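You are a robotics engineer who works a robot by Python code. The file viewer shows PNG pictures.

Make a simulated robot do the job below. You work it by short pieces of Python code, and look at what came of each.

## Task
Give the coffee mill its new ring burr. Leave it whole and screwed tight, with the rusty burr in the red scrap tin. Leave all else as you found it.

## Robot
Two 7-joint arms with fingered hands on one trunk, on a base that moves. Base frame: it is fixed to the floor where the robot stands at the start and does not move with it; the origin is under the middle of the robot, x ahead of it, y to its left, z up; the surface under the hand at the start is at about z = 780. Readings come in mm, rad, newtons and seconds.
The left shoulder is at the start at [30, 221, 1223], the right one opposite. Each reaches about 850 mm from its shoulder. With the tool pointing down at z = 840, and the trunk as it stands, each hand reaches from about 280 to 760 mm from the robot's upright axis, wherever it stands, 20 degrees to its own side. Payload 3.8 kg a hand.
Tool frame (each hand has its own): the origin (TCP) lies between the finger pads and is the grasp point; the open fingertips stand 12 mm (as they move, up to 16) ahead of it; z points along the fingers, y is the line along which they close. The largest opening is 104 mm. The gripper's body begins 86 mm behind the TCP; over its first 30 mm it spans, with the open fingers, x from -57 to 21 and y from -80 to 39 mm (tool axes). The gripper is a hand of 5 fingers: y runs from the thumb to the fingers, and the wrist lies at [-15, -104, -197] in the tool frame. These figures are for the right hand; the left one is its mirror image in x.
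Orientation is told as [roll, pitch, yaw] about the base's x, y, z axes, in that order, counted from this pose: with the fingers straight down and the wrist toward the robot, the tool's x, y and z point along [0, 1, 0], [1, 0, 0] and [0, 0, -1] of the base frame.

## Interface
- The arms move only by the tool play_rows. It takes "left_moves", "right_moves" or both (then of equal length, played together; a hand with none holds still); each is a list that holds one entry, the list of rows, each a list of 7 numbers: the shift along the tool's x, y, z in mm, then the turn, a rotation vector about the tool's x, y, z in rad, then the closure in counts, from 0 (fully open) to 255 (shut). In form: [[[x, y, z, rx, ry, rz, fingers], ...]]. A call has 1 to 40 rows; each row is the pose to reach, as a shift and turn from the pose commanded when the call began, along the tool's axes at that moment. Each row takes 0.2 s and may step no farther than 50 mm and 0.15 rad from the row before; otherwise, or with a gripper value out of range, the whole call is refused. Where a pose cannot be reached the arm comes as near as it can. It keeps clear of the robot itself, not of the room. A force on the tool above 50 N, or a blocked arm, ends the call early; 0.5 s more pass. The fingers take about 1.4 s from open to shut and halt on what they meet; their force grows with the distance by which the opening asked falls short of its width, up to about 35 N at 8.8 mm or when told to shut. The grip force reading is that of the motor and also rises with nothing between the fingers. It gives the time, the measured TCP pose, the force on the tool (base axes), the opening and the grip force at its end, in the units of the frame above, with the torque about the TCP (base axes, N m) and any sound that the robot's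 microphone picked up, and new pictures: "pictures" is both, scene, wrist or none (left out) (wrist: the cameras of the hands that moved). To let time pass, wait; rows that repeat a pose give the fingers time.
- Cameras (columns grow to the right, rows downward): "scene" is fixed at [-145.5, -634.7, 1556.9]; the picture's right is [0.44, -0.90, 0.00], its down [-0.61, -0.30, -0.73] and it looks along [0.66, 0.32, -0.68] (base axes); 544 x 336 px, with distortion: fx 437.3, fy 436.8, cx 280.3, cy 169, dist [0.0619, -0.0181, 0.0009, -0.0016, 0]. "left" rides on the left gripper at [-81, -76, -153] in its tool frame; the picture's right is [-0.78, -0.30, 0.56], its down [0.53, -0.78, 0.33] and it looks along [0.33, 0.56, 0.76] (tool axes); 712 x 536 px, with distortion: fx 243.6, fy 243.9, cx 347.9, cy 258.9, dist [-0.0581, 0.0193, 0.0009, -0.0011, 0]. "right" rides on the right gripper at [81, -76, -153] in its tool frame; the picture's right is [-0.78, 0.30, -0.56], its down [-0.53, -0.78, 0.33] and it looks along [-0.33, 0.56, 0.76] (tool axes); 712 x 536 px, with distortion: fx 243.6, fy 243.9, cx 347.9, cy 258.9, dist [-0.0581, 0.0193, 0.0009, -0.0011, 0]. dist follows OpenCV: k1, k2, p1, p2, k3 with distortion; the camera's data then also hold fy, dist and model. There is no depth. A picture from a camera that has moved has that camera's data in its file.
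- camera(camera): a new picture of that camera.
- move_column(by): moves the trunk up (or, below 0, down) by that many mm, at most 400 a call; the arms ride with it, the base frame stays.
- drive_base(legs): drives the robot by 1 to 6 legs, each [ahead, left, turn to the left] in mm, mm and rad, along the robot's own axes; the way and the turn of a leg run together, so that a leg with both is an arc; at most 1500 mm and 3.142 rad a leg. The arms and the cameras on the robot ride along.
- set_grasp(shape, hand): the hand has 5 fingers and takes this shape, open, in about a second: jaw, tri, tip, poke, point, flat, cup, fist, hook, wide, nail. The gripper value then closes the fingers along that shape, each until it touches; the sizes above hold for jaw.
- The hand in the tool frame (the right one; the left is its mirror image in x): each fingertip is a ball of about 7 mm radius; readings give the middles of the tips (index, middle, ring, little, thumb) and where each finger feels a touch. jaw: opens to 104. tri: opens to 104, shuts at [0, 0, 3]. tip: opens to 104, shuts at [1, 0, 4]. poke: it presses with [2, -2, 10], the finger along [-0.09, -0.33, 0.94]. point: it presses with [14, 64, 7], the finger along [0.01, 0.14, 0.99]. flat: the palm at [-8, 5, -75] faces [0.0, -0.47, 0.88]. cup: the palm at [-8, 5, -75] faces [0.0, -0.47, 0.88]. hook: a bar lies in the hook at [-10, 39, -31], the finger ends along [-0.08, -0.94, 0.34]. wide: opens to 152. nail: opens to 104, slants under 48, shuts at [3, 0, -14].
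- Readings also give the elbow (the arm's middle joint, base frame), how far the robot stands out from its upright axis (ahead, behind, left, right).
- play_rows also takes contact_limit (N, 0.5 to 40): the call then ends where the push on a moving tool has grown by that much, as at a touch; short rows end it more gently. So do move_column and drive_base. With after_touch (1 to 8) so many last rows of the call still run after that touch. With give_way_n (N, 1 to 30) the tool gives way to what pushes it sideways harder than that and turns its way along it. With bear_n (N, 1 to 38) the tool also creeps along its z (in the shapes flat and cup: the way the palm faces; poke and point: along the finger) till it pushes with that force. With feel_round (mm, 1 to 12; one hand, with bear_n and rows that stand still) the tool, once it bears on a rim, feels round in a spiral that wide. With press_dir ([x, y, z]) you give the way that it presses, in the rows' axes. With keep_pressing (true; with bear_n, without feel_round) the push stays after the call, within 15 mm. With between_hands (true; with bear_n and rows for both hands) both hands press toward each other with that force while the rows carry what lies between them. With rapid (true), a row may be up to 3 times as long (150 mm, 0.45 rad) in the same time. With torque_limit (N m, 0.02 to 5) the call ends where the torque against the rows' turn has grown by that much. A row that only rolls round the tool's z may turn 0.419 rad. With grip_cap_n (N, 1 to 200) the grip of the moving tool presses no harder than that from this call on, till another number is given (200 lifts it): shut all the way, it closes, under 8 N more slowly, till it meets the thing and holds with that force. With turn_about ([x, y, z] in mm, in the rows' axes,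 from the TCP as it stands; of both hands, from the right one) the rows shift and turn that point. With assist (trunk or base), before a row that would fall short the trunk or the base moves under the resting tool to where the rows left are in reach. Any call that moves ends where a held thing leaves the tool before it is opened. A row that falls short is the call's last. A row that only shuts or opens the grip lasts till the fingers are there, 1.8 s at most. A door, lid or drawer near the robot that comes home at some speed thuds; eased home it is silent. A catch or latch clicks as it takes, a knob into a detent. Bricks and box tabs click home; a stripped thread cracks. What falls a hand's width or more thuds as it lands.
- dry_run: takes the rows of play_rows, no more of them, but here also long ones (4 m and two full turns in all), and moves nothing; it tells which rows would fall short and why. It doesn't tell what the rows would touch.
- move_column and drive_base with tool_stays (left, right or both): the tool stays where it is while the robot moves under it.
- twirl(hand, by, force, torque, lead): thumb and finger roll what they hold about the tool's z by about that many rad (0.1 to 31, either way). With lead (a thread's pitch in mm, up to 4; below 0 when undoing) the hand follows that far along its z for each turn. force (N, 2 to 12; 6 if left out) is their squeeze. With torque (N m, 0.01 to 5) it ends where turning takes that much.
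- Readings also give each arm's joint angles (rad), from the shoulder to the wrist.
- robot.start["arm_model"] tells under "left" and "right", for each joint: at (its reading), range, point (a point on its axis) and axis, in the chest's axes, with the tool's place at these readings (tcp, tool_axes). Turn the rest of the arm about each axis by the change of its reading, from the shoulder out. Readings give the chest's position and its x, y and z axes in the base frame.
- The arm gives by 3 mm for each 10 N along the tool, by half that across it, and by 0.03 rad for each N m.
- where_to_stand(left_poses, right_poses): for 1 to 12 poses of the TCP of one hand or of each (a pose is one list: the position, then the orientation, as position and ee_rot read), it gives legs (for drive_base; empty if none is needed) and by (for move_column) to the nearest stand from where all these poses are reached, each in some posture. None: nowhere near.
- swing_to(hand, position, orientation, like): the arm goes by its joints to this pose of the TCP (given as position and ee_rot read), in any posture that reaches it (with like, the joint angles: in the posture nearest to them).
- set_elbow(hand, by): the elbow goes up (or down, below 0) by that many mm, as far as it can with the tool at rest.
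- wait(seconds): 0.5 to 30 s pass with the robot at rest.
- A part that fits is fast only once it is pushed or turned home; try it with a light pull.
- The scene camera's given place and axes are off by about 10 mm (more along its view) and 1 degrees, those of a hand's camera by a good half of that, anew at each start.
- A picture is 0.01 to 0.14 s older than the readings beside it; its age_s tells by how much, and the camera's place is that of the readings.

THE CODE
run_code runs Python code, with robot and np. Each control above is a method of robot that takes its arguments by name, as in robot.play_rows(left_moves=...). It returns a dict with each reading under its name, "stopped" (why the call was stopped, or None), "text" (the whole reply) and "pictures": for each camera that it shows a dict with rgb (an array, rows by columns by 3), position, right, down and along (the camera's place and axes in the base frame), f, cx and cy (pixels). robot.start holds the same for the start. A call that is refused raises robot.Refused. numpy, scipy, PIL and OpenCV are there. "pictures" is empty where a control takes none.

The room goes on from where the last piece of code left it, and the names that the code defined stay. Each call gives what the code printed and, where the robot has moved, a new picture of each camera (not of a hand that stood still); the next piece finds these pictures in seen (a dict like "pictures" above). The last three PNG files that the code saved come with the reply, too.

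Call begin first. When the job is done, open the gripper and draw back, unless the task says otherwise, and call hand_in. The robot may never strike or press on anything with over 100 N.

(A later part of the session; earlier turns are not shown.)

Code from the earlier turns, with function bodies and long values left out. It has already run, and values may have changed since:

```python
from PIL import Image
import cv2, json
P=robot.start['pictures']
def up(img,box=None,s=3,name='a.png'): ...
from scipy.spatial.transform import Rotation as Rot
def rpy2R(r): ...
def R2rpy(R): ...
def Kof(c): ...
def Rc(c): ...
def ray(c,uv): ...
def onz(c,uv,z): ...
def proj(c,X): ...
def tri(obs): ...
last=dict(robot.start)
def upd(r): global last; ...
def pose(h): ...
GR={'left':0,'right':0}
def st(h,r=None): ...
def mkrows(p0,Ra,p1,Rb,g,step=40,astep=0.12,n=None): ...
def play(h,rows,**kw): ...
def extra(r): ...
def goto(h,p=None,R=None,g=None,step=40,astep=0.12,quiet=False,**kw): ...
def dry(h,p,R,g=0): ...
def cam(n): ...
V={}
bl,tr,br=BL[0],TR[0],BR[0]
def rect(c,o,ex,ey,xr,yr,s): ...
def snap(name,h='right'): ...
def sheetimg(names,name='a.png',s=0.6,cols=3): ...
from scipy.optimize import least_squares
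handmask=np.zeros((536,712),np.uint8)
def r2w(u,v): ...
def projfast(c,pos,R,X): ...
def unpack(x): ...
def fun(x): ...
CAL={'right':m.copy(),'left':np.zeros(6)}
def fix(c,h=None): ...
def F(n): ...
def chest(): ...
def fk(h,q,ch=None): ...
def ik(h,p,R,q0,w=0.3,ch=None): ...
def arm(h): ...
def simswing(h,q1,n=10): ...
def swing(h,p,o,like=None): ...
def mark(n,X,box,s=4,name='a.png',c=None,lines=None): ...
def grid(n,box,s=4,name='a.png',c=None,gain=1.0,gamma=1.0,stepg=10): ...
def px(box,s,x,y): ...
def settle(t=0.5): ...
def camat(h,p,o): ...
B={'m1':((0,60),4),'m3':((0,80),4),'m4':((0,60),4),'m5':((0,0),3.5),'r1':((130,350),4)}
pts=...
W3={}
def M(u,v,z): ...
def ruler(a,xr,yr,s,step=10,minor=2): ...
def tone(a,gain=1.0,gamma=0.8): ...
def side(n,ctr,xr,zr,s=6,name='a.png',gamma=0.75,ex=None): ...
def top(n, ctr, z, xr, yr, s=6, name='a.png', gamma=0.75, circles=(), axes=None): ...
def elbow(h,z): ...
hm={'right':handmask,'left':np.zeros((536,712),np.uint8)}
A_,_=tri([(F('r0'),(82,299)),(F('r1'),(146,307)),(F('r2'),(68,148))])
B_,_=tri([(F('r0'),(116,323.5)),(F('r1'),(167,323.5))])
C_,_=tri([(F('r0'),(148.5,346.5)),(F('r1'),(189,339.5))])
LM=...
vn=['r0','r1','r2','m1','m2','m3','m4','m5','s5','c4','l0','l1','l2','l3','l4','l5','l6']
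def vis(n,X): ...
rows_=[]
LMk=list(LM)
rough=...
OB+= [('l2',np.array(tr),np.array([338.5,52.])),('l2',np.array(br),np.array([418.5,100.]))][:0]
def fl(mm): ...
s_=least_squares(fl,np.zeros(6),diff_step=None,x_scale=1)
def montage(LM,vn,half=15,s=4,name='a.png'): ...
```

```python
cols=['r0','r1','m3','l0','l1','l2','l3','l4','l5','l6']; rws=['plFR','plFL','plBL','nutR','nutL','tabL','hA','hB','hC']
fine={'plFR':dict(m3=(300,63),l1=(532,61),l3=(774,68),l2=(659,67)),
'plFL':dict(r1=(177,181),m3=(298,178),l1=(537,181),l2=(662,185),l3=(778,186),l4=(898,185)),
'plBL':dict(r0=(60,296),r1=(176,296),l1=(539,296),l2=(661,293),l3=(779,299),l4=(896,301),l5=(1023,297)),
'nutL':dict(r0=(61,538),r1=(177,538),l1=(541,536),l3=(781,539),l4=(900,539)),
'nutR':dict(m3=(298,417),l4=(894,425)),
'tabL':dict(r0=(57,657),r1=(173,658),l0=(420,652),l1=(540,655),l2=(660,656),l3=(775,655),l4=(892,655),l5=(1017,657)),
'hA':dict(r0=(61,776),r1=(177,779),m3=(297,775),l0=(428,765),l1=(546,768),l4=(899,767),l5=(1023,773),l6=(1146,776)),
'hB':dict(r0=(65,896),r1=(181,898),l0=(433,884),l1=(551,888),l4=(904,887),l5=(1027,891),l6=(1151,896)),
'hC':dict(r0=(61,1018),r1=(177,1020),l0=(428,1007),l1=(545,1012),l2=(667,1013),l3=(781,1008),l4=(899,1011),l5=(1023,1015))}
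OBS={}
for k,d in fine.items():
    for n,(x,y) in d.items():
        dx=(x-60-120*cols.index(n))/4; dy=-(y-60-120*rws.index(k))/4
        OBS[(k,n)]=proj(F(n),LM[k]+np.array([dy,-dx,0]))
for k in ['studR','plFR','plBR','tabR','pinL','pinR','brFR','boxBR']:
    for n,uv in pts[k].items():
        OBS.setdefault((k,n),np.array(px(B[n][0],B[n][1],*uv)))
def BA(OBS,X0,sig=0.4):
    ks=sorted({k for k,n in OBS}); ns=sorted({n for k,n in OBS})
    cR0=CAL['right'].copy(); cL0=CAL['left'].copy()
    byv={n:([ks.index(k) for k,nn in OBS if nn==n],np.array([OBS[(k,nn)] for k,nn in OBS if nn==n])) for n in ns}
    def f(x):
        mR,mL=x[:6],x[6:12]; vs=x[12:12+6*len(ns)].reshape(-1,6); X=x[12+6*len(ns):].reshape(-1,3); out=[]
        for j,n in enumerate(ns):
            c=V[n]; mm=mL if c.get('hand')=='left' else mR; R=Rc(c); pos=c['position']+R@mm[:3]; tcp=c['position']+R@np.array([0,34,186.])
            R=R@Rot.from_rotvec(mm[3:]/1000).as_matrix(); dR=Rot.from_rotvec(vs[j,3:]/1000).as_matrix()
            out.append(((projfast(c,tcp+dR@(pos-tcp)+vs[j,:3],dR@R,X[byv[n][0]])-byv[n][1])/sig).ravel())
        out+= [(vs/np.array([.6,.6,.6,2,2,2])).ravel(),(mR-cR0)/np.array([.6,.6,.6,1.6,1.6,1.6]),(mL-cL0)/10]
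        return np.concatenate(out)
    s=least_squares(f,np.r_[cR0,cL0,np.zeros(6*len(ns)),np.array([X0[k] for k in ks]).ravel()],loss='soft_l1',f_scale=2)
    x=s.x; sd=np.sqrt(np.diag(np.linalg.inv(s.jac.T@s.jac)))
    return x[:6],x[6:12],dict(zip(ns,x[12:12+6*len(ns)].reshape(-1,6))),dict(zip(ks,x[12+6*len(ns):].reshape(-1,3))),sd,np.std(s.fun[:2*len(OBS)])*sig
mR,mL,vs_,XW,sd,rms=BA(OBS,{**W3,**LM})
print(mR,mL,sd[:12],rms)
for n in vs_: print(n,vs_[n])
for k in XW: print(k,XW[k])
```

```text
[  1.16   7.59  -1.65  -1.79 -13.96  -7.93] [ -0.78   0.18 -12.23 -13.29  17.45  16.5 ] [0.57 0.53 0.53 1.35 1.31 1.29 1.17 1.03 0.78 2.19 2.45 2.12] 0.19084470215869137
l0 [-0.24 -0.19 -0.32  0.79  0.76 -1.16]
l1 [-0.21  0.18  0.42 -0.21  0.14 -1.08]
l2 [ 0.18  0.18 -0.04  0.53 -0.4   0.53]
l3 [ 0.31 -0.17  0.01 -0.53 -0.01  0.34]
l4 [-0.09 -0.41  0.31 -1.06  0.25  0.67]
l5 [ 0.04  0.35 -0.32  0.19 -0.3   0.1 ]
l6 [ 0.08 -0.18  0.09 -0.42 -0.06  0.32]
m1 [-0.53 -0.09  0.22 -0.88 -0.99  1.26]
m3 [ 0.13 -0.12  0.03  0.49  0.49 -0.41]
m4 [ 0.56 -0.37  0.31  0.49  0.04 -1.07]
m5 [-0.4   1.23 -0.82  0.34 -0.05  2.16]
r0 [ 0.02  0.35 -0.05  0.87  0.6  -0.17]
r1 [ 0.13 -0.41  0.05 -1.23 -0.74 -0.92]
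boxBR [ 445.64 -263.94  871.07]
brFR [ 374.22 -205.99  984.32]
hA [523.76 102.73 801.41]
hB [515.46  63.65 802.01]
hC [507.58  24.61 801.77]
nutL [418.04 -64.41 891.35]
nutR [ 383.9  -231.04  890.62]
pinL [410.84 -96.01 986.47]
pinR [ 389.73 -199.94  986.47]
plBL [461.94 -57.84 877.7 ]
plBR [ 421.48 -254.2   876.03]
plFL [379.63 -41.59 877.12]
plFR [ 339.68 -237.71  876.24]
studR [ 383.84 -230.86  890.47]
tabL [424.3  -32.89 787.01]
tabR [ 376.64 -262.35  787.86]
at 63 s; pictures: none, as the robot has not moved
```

```python
CAL['right']=mR;CAL['left']=mL
C0=np.array([400.7,-147.8,0]); YAW=-0.202
mu=np.array([np.cos(YAW),np.sin(YAW),0]); mv=np.array([-np.sin(YAW),np.cos(YAW),0])
def hold(h,g,n=1,**kw): return play(h,[[0,0,0,0,0,0,int(g)]]*n,**kw)
def shape(h,s):
    r=upd(robot.set_grasp(shape=s,hand=h)); GR[h]=0; return r
TAB={}
for s in ['tip','tri','nail','jaw']:
    shape('right',s); print(s)
    TAB[s]=[]
    for g in [0,100,150,190,220,250]:
        hold('right',g); TAB[s].append((g,last['right_finger_gap'],last['right_fingertips'])); print(g,last['right_finger_gap'],last['right_grip_force'],last['right_fingertips'])
        if g==190: snap('sh_'+s); V['sc_'+s]=cam('scene')
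    hold('right',0)
ims=[np.asarray(V['sh_'+s]['rgb'])[180:400,290:510] for s in ['tip','tri','nail','jaw']]
ims2=[np.asarray(V['sc_'+s]['rgb'])[165:275,315:425] for s in ['tip','tri','nail','jaw']]
Image.fromarray(np.vstack([cv2.resize(np.hstack(ims),(1540,385),interpolation=cv2.INTER_CUBIC),cv2.resize(np.hstack(ims2),(1540,385),interpolation=cv2.INTER_CUBIC)])).save('a.png')
NB,e=tri([(F('r0'),(54,178)),(F('l6'),(423,247))]);print(NB,e)
a=np.hstack([top(n,NB,802,(-40,40),(-40,40),5,None) for n in ['r0','r1','l6']]);b=np.hstack([side(n,NB,(-40,40),(765,825),5,None) for n in ['l6','l3','m4']])
Image.fromarray(np.vstack([a,b])).save('b.png')
```

```text
tip
0 102.1 0.1 [[0.4, 56.7, 2.7], [-8.8, -3.3, -47.4], [-24.8, -6.5, -54.5], [-35.9, -9.1, -61.1], [-0.2, -59.4, 2.9]]
100 64.9 0.1 [[-0.4, 38.9, 3.9], [-8.8, -3.6, -46.0], [-24.8, -6.5, -54.5], [-36.8, -8.4, -61.0], [0.2, -38.5, 2.6]]
150 40.1 0.0 [[-0.2, 27.5, 4.0], [-8.8, -3.6, -46.0], [-24.8, -6.5, -54.5], [-36.1, -8.9, -61.8], [0.1, -28.1, 1.9]]
190 24.0 0.1 [[1.2, 19.1, 3.4], [-8.8, -3.6, -46.0], [-25.0, -6.4, -56.6], [-36.1, -8.9, -61.8], [1.1, -20.2, 3.8]]
220 12.9 0.1 [[2.1, 6.4, 1.3], [-9.1, -4.0, -48.9], [-24.5, -7.0, -57.2], [-36.6, -7.6, -63.0], [1.2, -7.4, 1.3]]
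250 4.5 13.6 [[1.3, 6.2, 3.1], [-9.0, -3.5, -50.4], [-25.5, -8.1, -59.0], [-35.4, -8.0, -64.5], [-0.9, -4.1, 0.8]]
tri
0 96.8 0.1 [[8.1, 56.7, 4.2], [-8.8, 58.5, 3.7], [-25.3, -6.5, -55.1], [-36.7, -8.6, -62.0], [0.3, -60.3, 0.5]]
100 61.8 0.0 [[9.2, 37.7, 3.9], [-8.4, 38.5, 4.7], [-25.3, -6.5, -55.1], [-36.7, -8.6, -62.0], [0.0, -39.7, 3.2]]
150 40.9 0.0 [[8.7, 28.1, 3.2], [-8.5, 28.7, 3.6], [-25.3, -6.5, -55.1], [-35.8, -8.4, -61.6], [0.3, -29.5, 2.8]]
190 25.6 0.0 [[9.5, 18.9, 3.9], [-9.4, 20.3, 3.4], [-25.3, -7.0, -56.2], [-35.8, -8.4, -61.6], [-0.6, -18.9, 3.3]]
220 13.8 0.0 [[8.7, 12.6, 3.7], [-9.4, 13.0, 4.0], [-24.4, -7.9, -55.5], [-35.8, -8.4, -61.6], [-0.1, -12.9, 2.0]]
250 1.6 0.0 [[9.0, 8.1, 3.6], [-8.8, 7.2, 4.4], [-24.4, -7.9, -55.5], [-36.1, -7.5, -60.6], [0.6, -6.9, 2.4]]
nail
0 96.1 0.1 [[0.6, 58.6, 2.4], [-9.5, -3.9, -46.9], [-24.4, -7.9, -55.5], [-36.1, -7.5, -60.6], [-0.7, -59.9, 2.0]]
100 63.4 0.1 [[0.6, 37.8, -2.4], [-9.5, -3.9, -46.9], [-24.9, -6.7, -56.7], [-36.6, -7.8, -61.6], [0.0, -40.1, -3.3]]
150 43.5 0.2 [[1.2, 29.3, -14.2], [-9.5, -3.9, -46.9], [-24.5, -7.1, -55.1], [-36.0, -8.0, -61.7], [0.7, -30.3, -14.9]]
190 25.1 0.0 [[2.9, 17.6, -15.0], [-9.5, -4.3, -47.9], [-24.9, -7.7, -56.2], [-36.6, -7.8, -62.8], [2.1, -19.7, -16.5]]
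220 13.2 0.1 [[2.8, 13.4, -14.1], [-9.5, -4.3, -47.9], [-24.9, -7.7, -56.2], [-36.3, -8.5, -62.1], [3.0, -13.7, -14.6]]
250 2.3 0.0 [[4.4, 8.4, -13.8], [-9.2, -3.3, -47.1], [-25.6, -6.8, -56.1], [-36.3, -8.5, -62.1], [3.5, -9.7, -15.3]]
jaw
0 97.8 0.1 [[6.2, 54.1, 4.5], [-11.1, 58.4, 3.4], [-26.6, 59.3, -0.1], [-43.3, 56.7, -19.0], [-0.7, -58.9, 2.3]]
100 62.0 0.1 [[6.0, 38.3, 4.1], [-11.1, 39.0, 4.0], [-26.7, 39.2, 0.6], [-42.5, 41.0, -12.1], [0.0, -38.0, 2.6]]
150 43.1 0.0 [[6.6, 28.9, 3.6], [-12.0, 29.3, 4.9], [-26.7, 28.6, 0.3], [-43.5, 31.0, -12.9], [0.1, -30.7, 3.5]]
190 26.2 0.0 [[5.7, 16.1, 2.6], [-10.2, 19.6, 3.0], [-26.4, 21.6, -0.2], [-42.7, 22.9, -12.2], [0.1, -15.8, 0.9]]
220 13.5 0.1 [[6.3, 14.3, 3.5], [-11.1, 15.7, 3.9], [-26.7, 15.0, -0.2], [-42.7, 16.6, -12.2], [-0.9, -13.9, 3.2]]
250 3.8 0.1 [[5.7, 5.9, 2.8], [-10.9, 6.7, 2.6], [-26.8, 8.8, 1.0], [-41.7, 11.0, -11.6], [-0.2, -4.0, 2.0]]
[617.73 204.95 803.42] [array([0.4, 1.4]), array([-1.2, -0.5])]
at 110 s; pictures: scene, right, a.png, b.png
```

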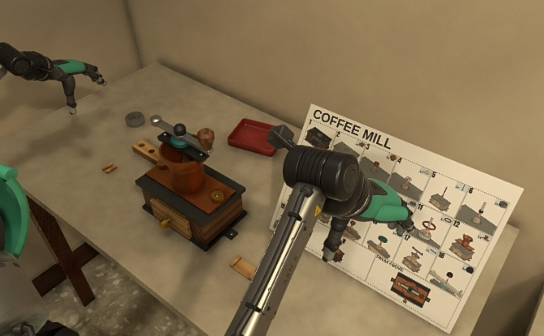

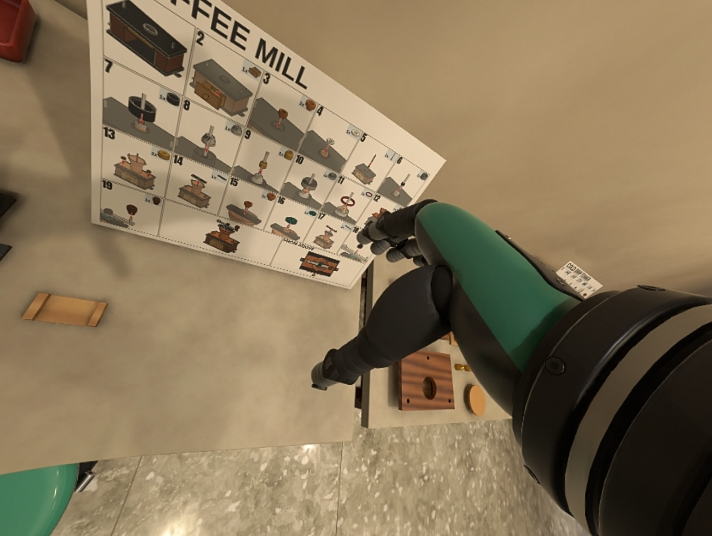

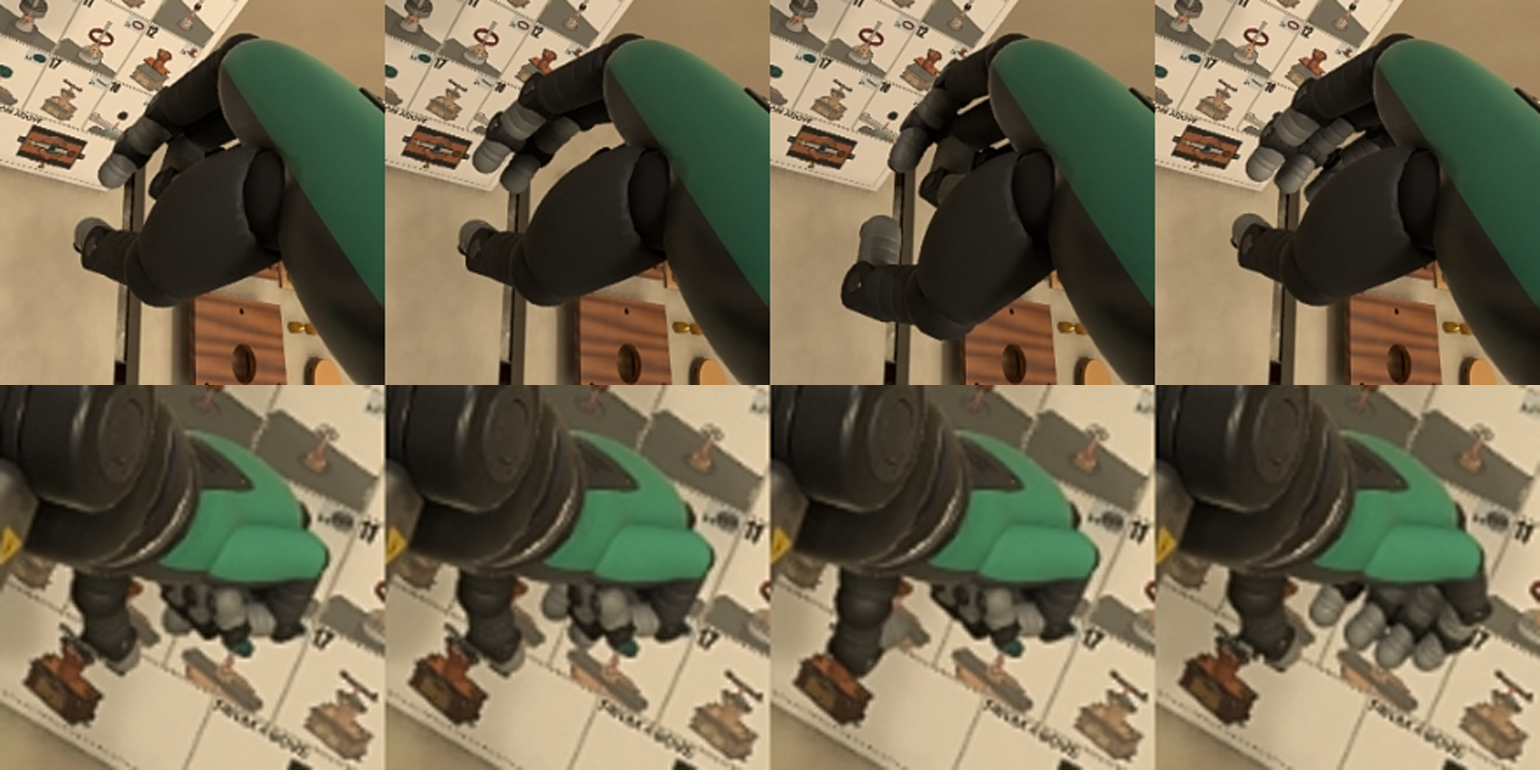

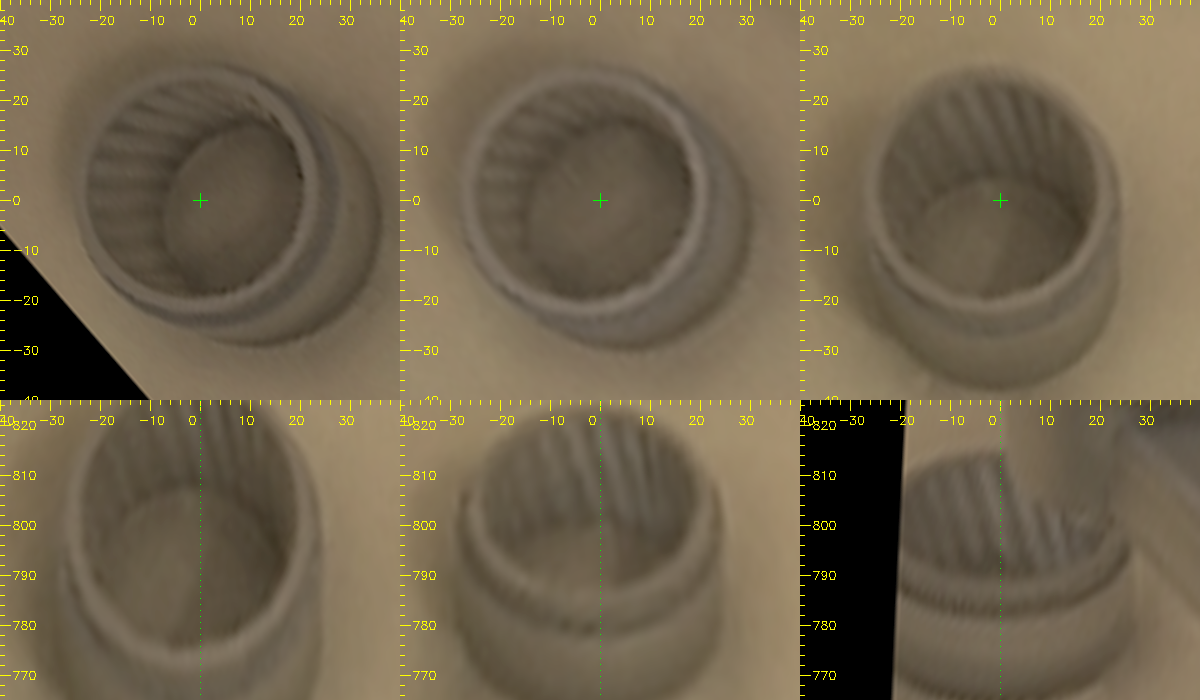

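```python
NB=np.array([619.5,206.5,780])
r=upd(robot.move_column(by=70)); print(last['chest position'],last['chest axes'],last['trunk travel left (down, up)']); st('right'); st('left'); arm('right')
qg=np.array([0.9,0.8,-0.8,2.0,0.7,-1.5,0.9])
for p,o in [((340,-380,1140),0),((400,-148,1028),0),((400,-148,1130),-0.2),((384,-231,888),-0.2),((260,-300,790),-0.2),((280,-450,790),-0.5),((540,-230,790),-0.2),((515,64,812),0.5)]:
    q,e=ik('right',np.array(p,float),[0,0,o],qg);print(p,o,q,round(e,1),fk('right',q)[2][3])
q,e=ik('right',np.array([340,-400,1140.]),[0,0,0],qg); simswing('right',q)
```

```text
[-103.4, 0.5, 1297.9] [[0.9998, 0.0001, -0.0217], [-0.0001, 1.0, 0.0], [0.0217, 0.0, 0.9998]] [-368.0, 88.0]
right pos [ 280.2 -560.  1119.5] rot [-0.005, -0.003, -0.499] F [-0.1, -0.5, 0.0] M [-0.01, 0.01, 0.0] gap 95.9 gf 0.0 stop: None
left pos [538.9 269.6 968.2] rot [-0.002, -0.2, 0.005] F [-0.6, -0.1, 0.2] M [0.03, 0.0, 0.01] gap 103.7 gf 0.0 stop: None
right q [1.309, 1.977, -1.314, 1.991, 1.295, -0.977, 0.648] elbow [-149.2, -503.3, 1333.3]
(340, -380, 1140) 0 [ 0.18  0.86  0.34  2.15  0.92 -1.71  0.23] 0.0 [  -6.47 -447.8  1120.28]
(400, -148, 1028) 0 [ 0.79  0.82 -0.89  2.06  0.58 -1.46  0.96] 0.0 [  99.77 -418.01 1153.93]
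(400, -148, 1130) -0.2 [ 1.    0.72 -0.83  2.07  0.67 -1.81  1.09] 0.0 [ 142.41 -395.97 1183.21]
(384, -231, 888) -0.2 [ 0.5   0.95 -0.94  1.93  0.34 -1.16  1.17] 0.0 [  39.11 -444.74 1137.83]
(260, -300, 790) -0.2 [ 0.18  1.23 -1.06  2.   -0.01 -0.85  1.58] 0.0 [ -29.89 -487.45 1179.5 ]
(280, -450, 790) -0.5 [ 0.23  1.38 -1.06  1.77  0.15 -0.68  1.73] 0.0 [ -32.61 -502.51 1221.27]
(540, -230, 790) -0.2 [ 0.79  0.4  -1.    0.88  0.39 -0.75  0.85] 0.0 [ 141.6  -312.6  1108.53]
(515, 64, 812) 0.5 [ 0.92 -0.12 -1.09  0.54  0.64 -0.62  0.2 ] 0.0 [ 170.   -160.44 1130.  ]
0.0 [ 280. -558. 1119.] [-0.  -0.  -0.5] wrist [ 181. -521. 1316.] elbow [-147. -500. 1329.]
0.1 [ 314. -524. 1136.] [-0.1  -0.01 -0.35] wrist [ 216. -484. 1333.] elbow [-113. -508. 1331.]
0.2 [ 342. -485. 1149.] [-0.16 -0.01 -0.21] wrist [ 242. -445. 1345.] elbow [ -80. -512. 1325.]
0.3 [ 364. -445. 1158.] [-0.2  -0.01 -0.09] wrist [ 260. -410. 1353.] elbow [ -50. -513. 1313.]
0.4 [ 379. -410. 1166.] [-0.22 -0.02  0.  ] wrist [ 271. -381. 1360.] elbow [ -24. -512. 1294.]
0.5 [ 387. -381. 1171.] [-0.22 -0.02  0.08] wrist [ 276. -361. 1365.] elbow [  -4. -507. 1269.]
0.6 [ 390. -363. 1175.] [-0.2  -0.04  0.12] wrist [ 276. -352. 1368.] elbow [  10. -499. 1241.]
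0.7 [ 387. -355. 1176.] [-0.16 -0.05  0.14] wrist [ 272. -353. 1368.] elbow [  17. -489. 1211.]
0.8 [ 378. -360. 1171.] [-0.12 -0.05  0.12] wrist [ 265. -366. 1364.] elbow [  16. -477. 1179.]
0.9 [ 363. -376. 1159.] [-0.06 -0.03  0.07] wrist [ 253. -387. 1354.] elbow [   8. -462. 1147.]
1.0 [ 340. -400. 1140.] [-0.  0. -0.] wrist [ 236. -415. 1337.] elbow [  -7. -445. 1117.]
at 114 s; pictures: scene, right, left
```

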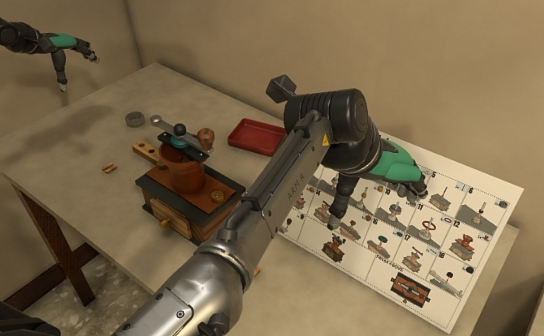

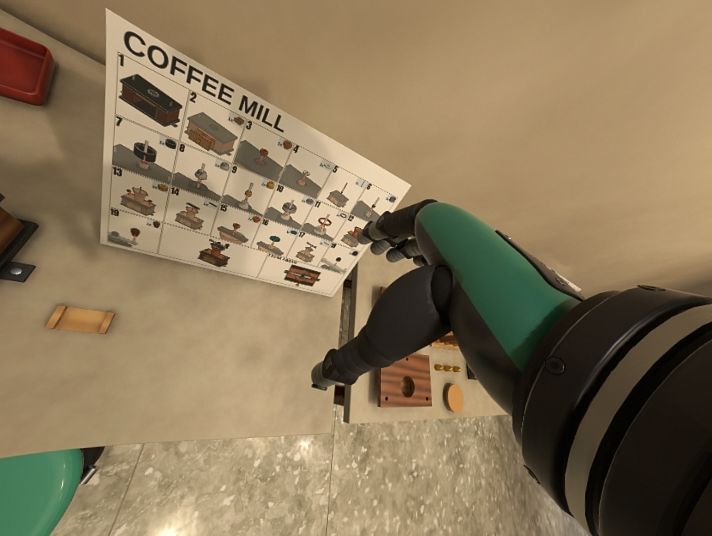

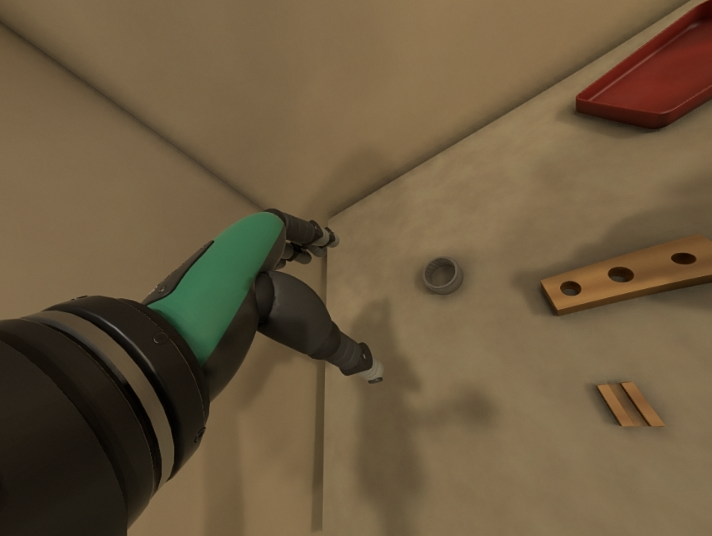

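```python
q,e=ik('right',np.array([400,-200,1140.]),[0,0,YAW],np.array([1.0,0.72,-0.83,2.07,0.67,-1.81,1.09])); simswing('right',q,5)
swing('right',[400,-200,1140],[0,0,YAW],q)
shape('right','tip')
def obs_pose(h,campos,o):
    s=1 if h=='right' else -1
    return np.array(campos,float)-rpy2R(o)@np.array([81*s,-76,-153])
oL=[0,-0.9,-0.85]; pL=obs_pose('left',[335,60,1045],oL); print(pL, ik('left',pL,oL,np.array(last['left_joint angles'])))
shape('left','tip'); hold('left',200)
goto('left',[480,150,1020],[0,-0.6,-0.4]); arm('left')
goto('left',pL,oL); arm('left'); settle(); snap('o1','left')
```

```text
0.0 [ 280. -558. 1119.] [-0.  -0.  -0.5] wrist [ 181. -521. 1316.] elbow [-147. -500. 1329.]
0.2 [ 331. -490. 1116.] [-0.08  0.03 -0.38] wrist [ 240. -454. 1317.] elbow [ -84. -513. 1316.]
0.4 [ 368. -415. 1115.] [-0.12  0.04 -0.28] wrist [ 278. -381. 1317.] elbow [ -24. -511. 1295.]
0.6 [ 391. -339. 1118.] [-0.12  0.03 -0.22] wrist [ 297. -309. 1319.] elbow [  32. -496. 1265.]
0.8 [ 402. -266. 1127.] [-0.08  0.01 -0.19] wrist [ 301. -245. 1326.] elbow [  79. -469. 1231.]
1.0 [ 400. -200. 1140.] [-0.   0.  -0.2] wrist [ 295. -194. 1337.] elbow [ 115. -430. 1194.]
right pos [ 399.7 -199.7 1139.9] rot [-0.002, 0.001, -0.203] F [0.4, 0.5, 0.9] M [-0.02, 0.0, 0.0] gap 95.9 gf 0.0 stop: None
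right q [0.949, 0.85, -0.716, 2.098, 0.745, -1.761, 1.007] elbow [114.8, -426.4, 1191.3]
[ 506.13  -12.07 1009.43] (array([ 0.37,  0.2 , -0.38,  1.45,  1.59, -0.52, -1.26]), np.float64(0.006169962129814595))
left pos [ 481.2  149.8 1018.5] rot [0.008, -0.597, -0.406] F [-0.8, 0.7, -0.1] M [-0.01, -0.03, 0.0] gap 22.4 gf 0.2 stop: None
  | left joints allow a turn about the tool's z of: [3.491, -0.873]
left q [0.18, 0.49, -0.265, 1.911, 0.529, -0.653, 0.007] elbow [7.0, 353.1, 1044.5]
left pos [ 505.   -12.6 1011. ] rot [-0.013, -0.899, -0.842] F [0.4, -0.1, -0.1] M [0.01, -0.02, -0.02] gap 22.4 gf 0.1 stop: None
  | left joints allow a turn about the tool's z of: [2.793, -1.047]
left q [0.464, 0.372, -0.613, 1.454, 1.866, -0.351, -1.311] elbow [79.6, 312.1, 1056.9]
at 128 s; pictures: scene, right, left
```

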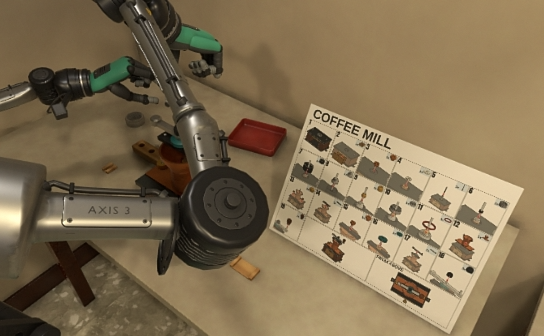

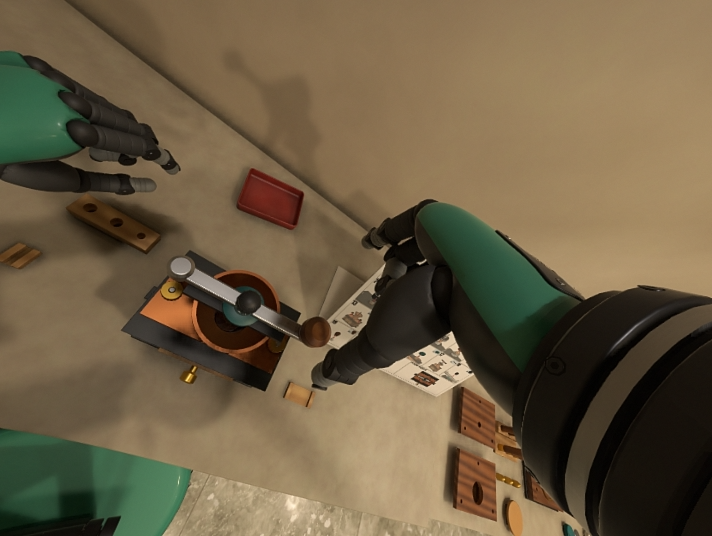

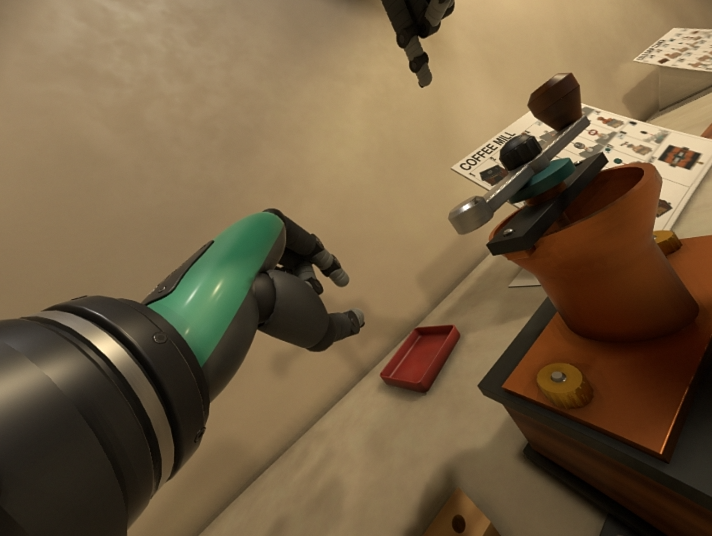

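```python
def rel(h,d=(0,0,0),rv=(0,0,0),g=None,step=20,astep=0.1,n=None,tail=0,quiet=False,**kw):
    # d, rv in base axes, from the commanded pose
    p0,Ra=pose(h); g=GR[h] if g is None else g
    Rb=Rot.from_rotvec(rv).as_matrix()@Ra
    rows=mkrows(p0,Ra,p0+np.array(d,float),Rb,g,step,astep,n); rows+= [rows[-1]]*tail
    r=play(h,rows,**kw)
    if not quiet: st(h); extra(r)
    return r
def fine(h,p,o,tol=0.8,**kw):
    goto(h,p,o,quiet=True,**kw); settle()
    R=rpy2R(o) if np.ndim(o)==1 else o
    p0,Ra=pose(h); d=np.array(p)-p0; rv=Rot.from_matrix(R@Ra.T).as_rotvec()
    if np.linalg.norm(d)>tol or np.linalg.norm(rv)>0.006:
        rel(h,d*0.7,rv*0.7,quiet=True); settle()
    st(h)
def gcount(gap): return int(np.clip(round((104-gap)/0.408),0,255))
def both(tag):
    snap(tag+'r','right'); snap(tag+'l','left')
def tipsw(h):
    p,R=pose(h); return p+np.array(last[h+'_fingertips'])@R.T
oM=[0,0,YAW]
hold('right',gcount(44))
goto('right',M(0,0,1100),oM)
fine('right',M(0,0,1052),oM); arm('right'); both('a'); print(tipsw('right')[[0,4]])
a=side('al',C0,(-60,60),(980,1120),6,None); b=top('ar',C0,1029,(-70,70),(-70,70),6,None,circles=[12])
Image.fromarray(np.hstack([a,b])).save('a.png')
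```

```text
right pos [ 399.1 -148.1 1100.9] rot [0.002, -0.003, -0.203] F [0.2, 0.4, 0.5] M [-0.03, 0.0, 0.01] gap 44.5 gf 0.1 stop: None
  | right joints allow a turn about the tool's z of: [1.92, -3.84]
right pos [ 402.  -148.  1051.3] rot [-0.003, 0.004, -0.201] F [1.2, 0.0, -0.8] M [0.01, -0.01, 0.04] gap 44.5 gf 0.0 stop: None
right q [0.836, 0.738, -0.881, 2.061, 0.525, -1.663, 1.119] elbow [119.5, -401.6, 1151.8]
[[ 430.77 -153.98 1046.88]
 [ 372.24 -141.74 1048.42]]
at 134 s; pictures: scene, right, a.png
```

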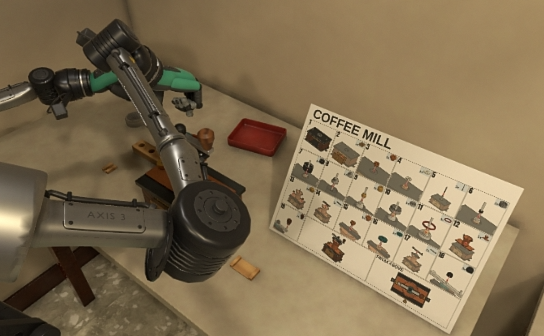

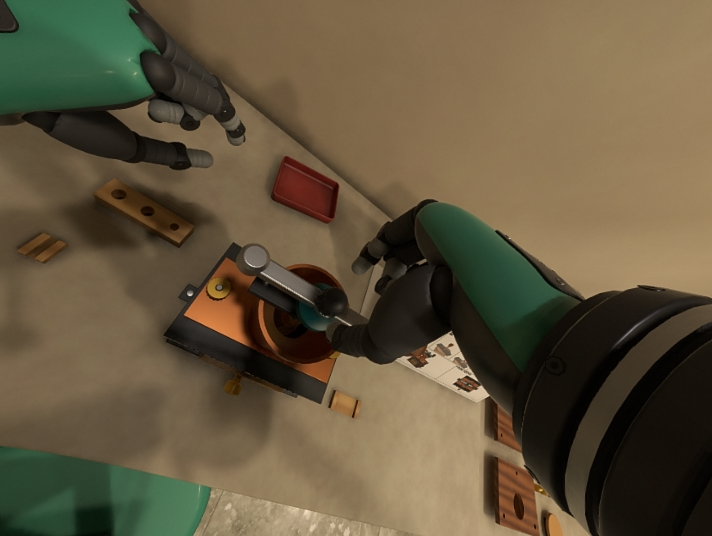

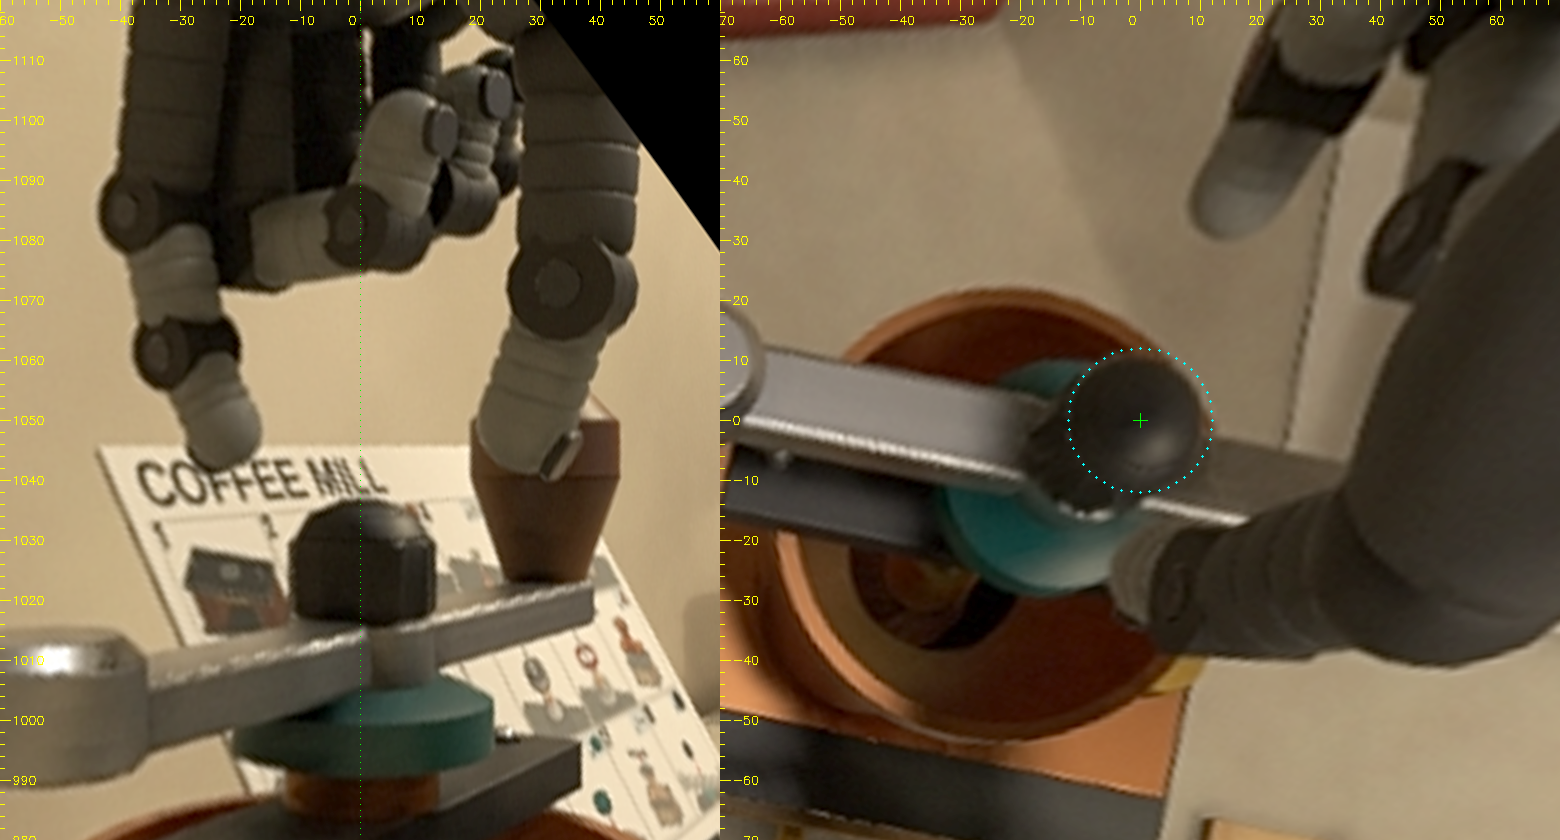

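```python
rel('right',[-0.5,0,-24],contact_limit=5); settle(); st('right')
r=upd(robot.twirl(hand='right',by=-1.0,force=8)); print(r['text'])
both('a')
def look2(ctr,zr,ztop,tag='a',w=60,s=6,circles=(),name='a.png',hl='l',hr='r'):
    a=side(tag+hl,ctr,(-w,w),zr,s,None); hh=(zr[1]-zr[0])/2; b=top(tag+hr,ctr,ztop,(-w,w),(-hh,hh),s,None,circles=circles)
    n=min(len(a),len(b)); Image.fromarray(np.hstack([a[:n],b[:n]])).save(name)
look2(C0,(980,1080),1029,circles=[12])
```

```text
right pos [ 399.3 -147.9 1028.6] rot [-0.003, 0.004, -0.201] F [0.3, -0.6, -0.8] M [0.0, -0.02, 0.01] gap 44.5 gf 0.1 stop: None
  | right joints allow a turn about the tool's z of: [1.745, -4.014]
right pos [ 399.2 -147.9 1028.7] rot [-0.003, 0.004, -0.201] F [-0.1, -0.3, 0.0] M [-0.01, -0.03, 0.01] gap 44.5 gf 0.1 stop: None
time_s: 144.2
left_position: [504.4, -12.6, 1010.5]
left_ee_rot: [-0.011, -0.899, -0.842]
left_ft_force: [-0.1, 0.1, 0.8]
left_mean force: [-0.14, -0.01, 0.09]
left_moment: [-0.02, 0.0, 0.0]
left_finger_gap: 22.6
left_grip_force: 0.0
left_shape: tip
left_fingertips: [[-0.3, 18.3, 4.6], [9.0, -4.2, -46.9], [24.7, -7.7, -54.6], [35.5, -8.4, -61.4], [0.1, -19.0, 2.6]]
left_joint angles: [0.464, 0.372, -0.613, 1.456, 1.864, -0.349, -1.309]
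left_elbow: [79.6, 312.1, 1056.9]
right_position: [399.6, -147.9, 1028.5]
right_ee_rot: [-0.003, 0.004, -0.201]
right_ft_force: [-0.3, 0.7, -0.4]
right_mean force: [0.45, -0.32, 0.05]
right_moment: [0.01, -0.01, -0.02]
right_finger_gap: 31.3
right_grip_force: 0.1
right_shape: tip
right_fingertips: [[1.6, 22.1, 3.3], [-8.3, -2.3, -47.9], [-24.0, -6.0, -55.8], [-36.2, -7.2, -61.9], [-1.8, -22.8, 2.9]]
right_joint angles: [0.794, 0.742, -0.902, 2.047, 0.483, -1.616, 1.133]
right_elbow: [110.4, -400.7, 1146.2]
trunk travel left (down, up): [-368.0, 88.0]
robot x, y, heading: [-79.6, 0.1, 0.002]
stands out: [616.0, 361.0, 388.0, 477.0]
chest position: [-103.0, 0.5, 1297.5]
chest axes: [[0.9998, 0.0, -0.0221], [0.0, 1.0, 0.0], [0.0221, 0.0, 0.9998]]
fingers rolled: -1.012
strokes: 2
at 144 s; pictures: scene, right, a.png
```

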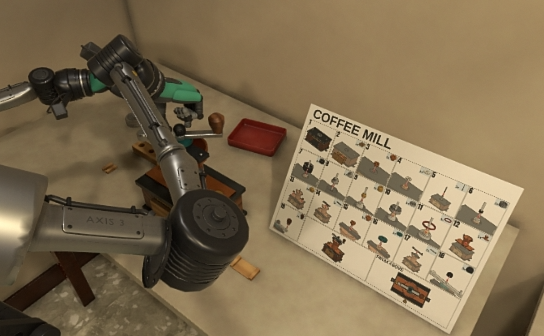

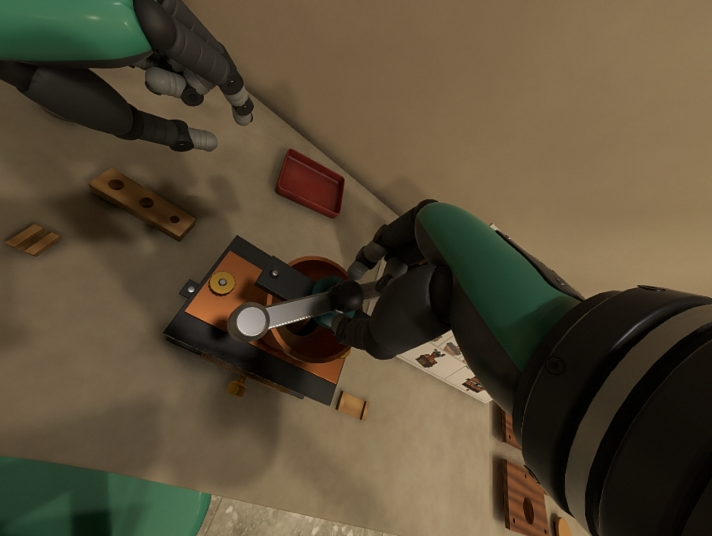

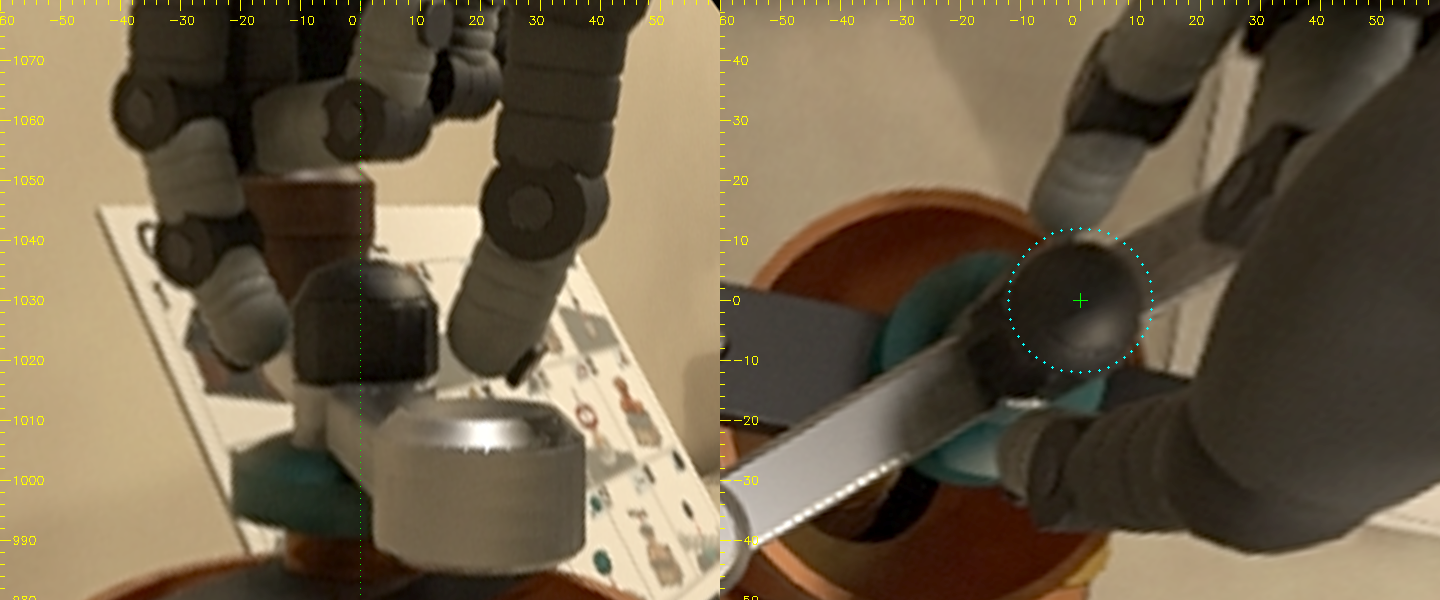

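```python
GR['right']=gcount(31)
r=upd(robot.twirl(hand='right',by=0.95,force=8)); st('right'); extra(r); print(r['text'].split('\n')[-2:])
both('a')
top('ar',C0,1021,(-110,110),(-70,70),6,'a.png',circles=[74])
oH=[-1.1,0,YAW]
pH=M(0,74,1013)
qh,e=ik('left',pH,oH,np.array(last['left_joint angles']));print(qh,e)
dry('left',pH-60*rpy2R(oH)[:,2],oH)
```

```text
right pos [ 399.6 -147.7 1028.5] rot [-0.003, 0.004, -0.201] F [-1.0, -0.8, 0.0] M [0.02, 0.02, -0.01] gap 27.2 gf 0.0 stop: None
  | fingers rolled: 0.908 / strokes: 2
['fingers rolled: 0.908', 'strokes: 2']
[ 0.53  0.43 -0.75  1.61  1.25 -0.62  0.62] 0.010930699983605626
every row is in reach
left fingertips at the last pose, as now bent (base frame): [[444.0, -29.0, 1039.0], [432.0, 24.0, 1054.0], [432.0, 38.0, 1044.0], [434.0, 49.0, 1037.0], [408.0, -21.0, 1040.0]]
at 152 s; pictures: scene, right, a.png
```

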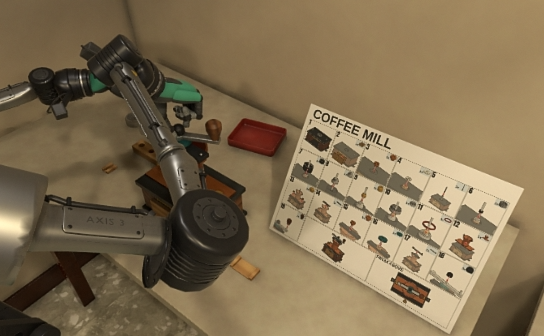

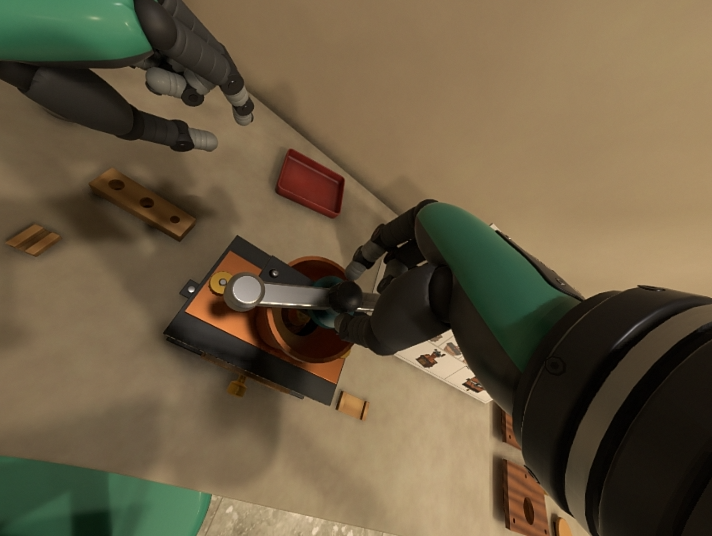

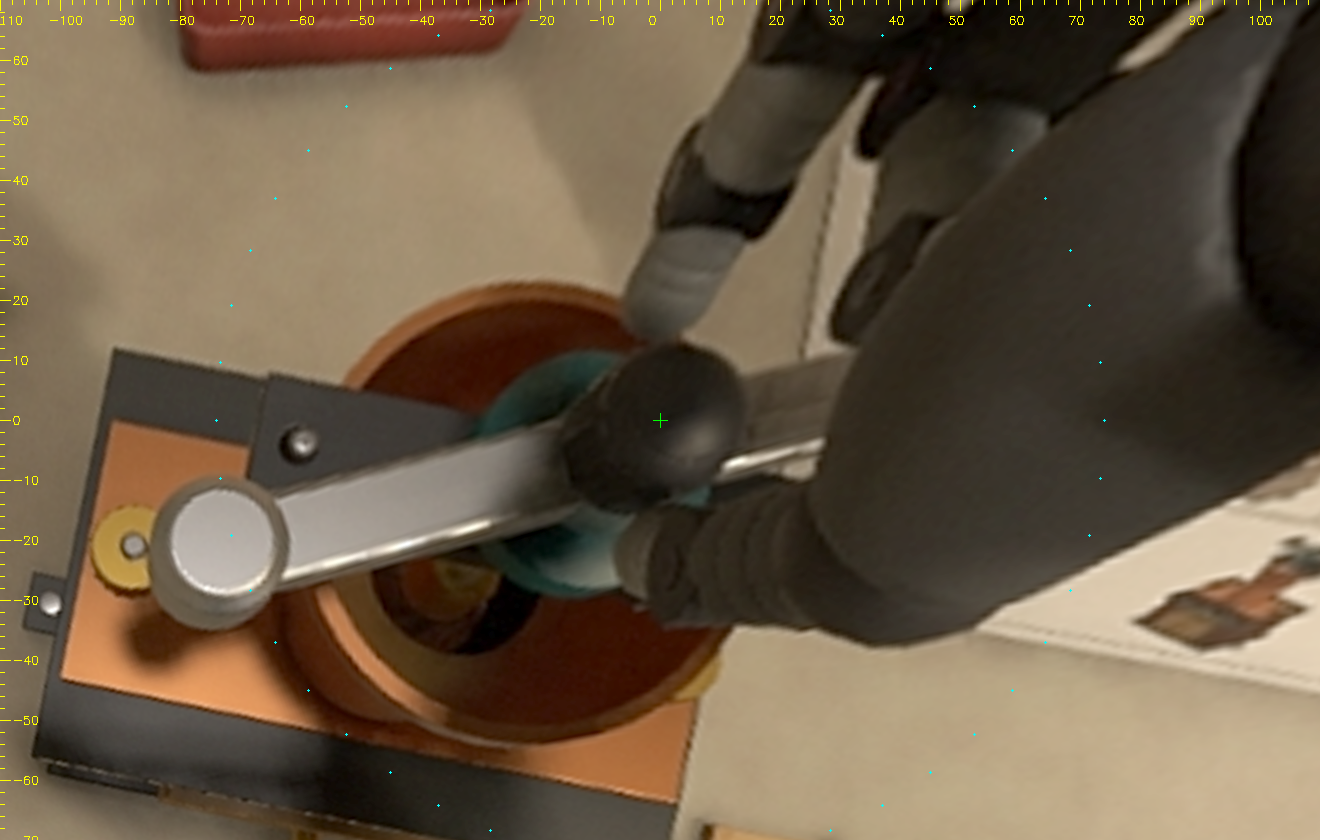

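```python
oH=[-1.1,0,YAW]; RH=rpy2R(oH)
cw=np.array([380.6,-75.2,1013])
hold('left',gcount(50))
goto('left',[470,40,1045],[-0.5,-0.45,-0.5]); arm('left')
goto('left',cw-70*RH[:,2],oH); arm('left')
fine('left',cw-28*RH[:,2],oH); both('a'); print(tipsw('left')[[0,4]])
```

```text
left pos [ 471.    41.8 1046.8] rot [-0.501, -0.452, -0.498] F [0.5, -0.3, -0.4] M [0.0, 0.01, -0.02] gap 49.2 gf 0.1 stop: None
  | left joints allow a turn about the tool's z of: [0.0, 0.0]
left q [0.859, 0.796, -1.028, 1.658, 1.539, -0.438, -0.012] elbow [111.1, 412.5, 1160.5]
left pos [ 394.   -15.9 1043.7] rot [-1.104, -0.001, -0.204] F [-0.3, 0.2, -0.5] M [-0.05, -0.01, 0.0] gap 49.2 gf 0.1 stop: None
  | left joints allow a turn about the tool's z of: [0.0, -2.967]
left q [0.761, 0.815, -1.073, 1.808, 1.545, -0.4, 0.702] elbow [92.9, 414.7, 1143.2]
left pos [ 386.9  -50.3 1026.2] rot [-1.095, -0.001, -0.203] F [-0.1, -0.6, -0.3] M [-0.03, -0.01, -0.01] gap 49.2 gf 0.1 stop: None
[[ 417.64  -60.67 1024.75]
 [ 353.33  -46.75 1024.47]]
at 158 s; pictures: scene, right, left
```

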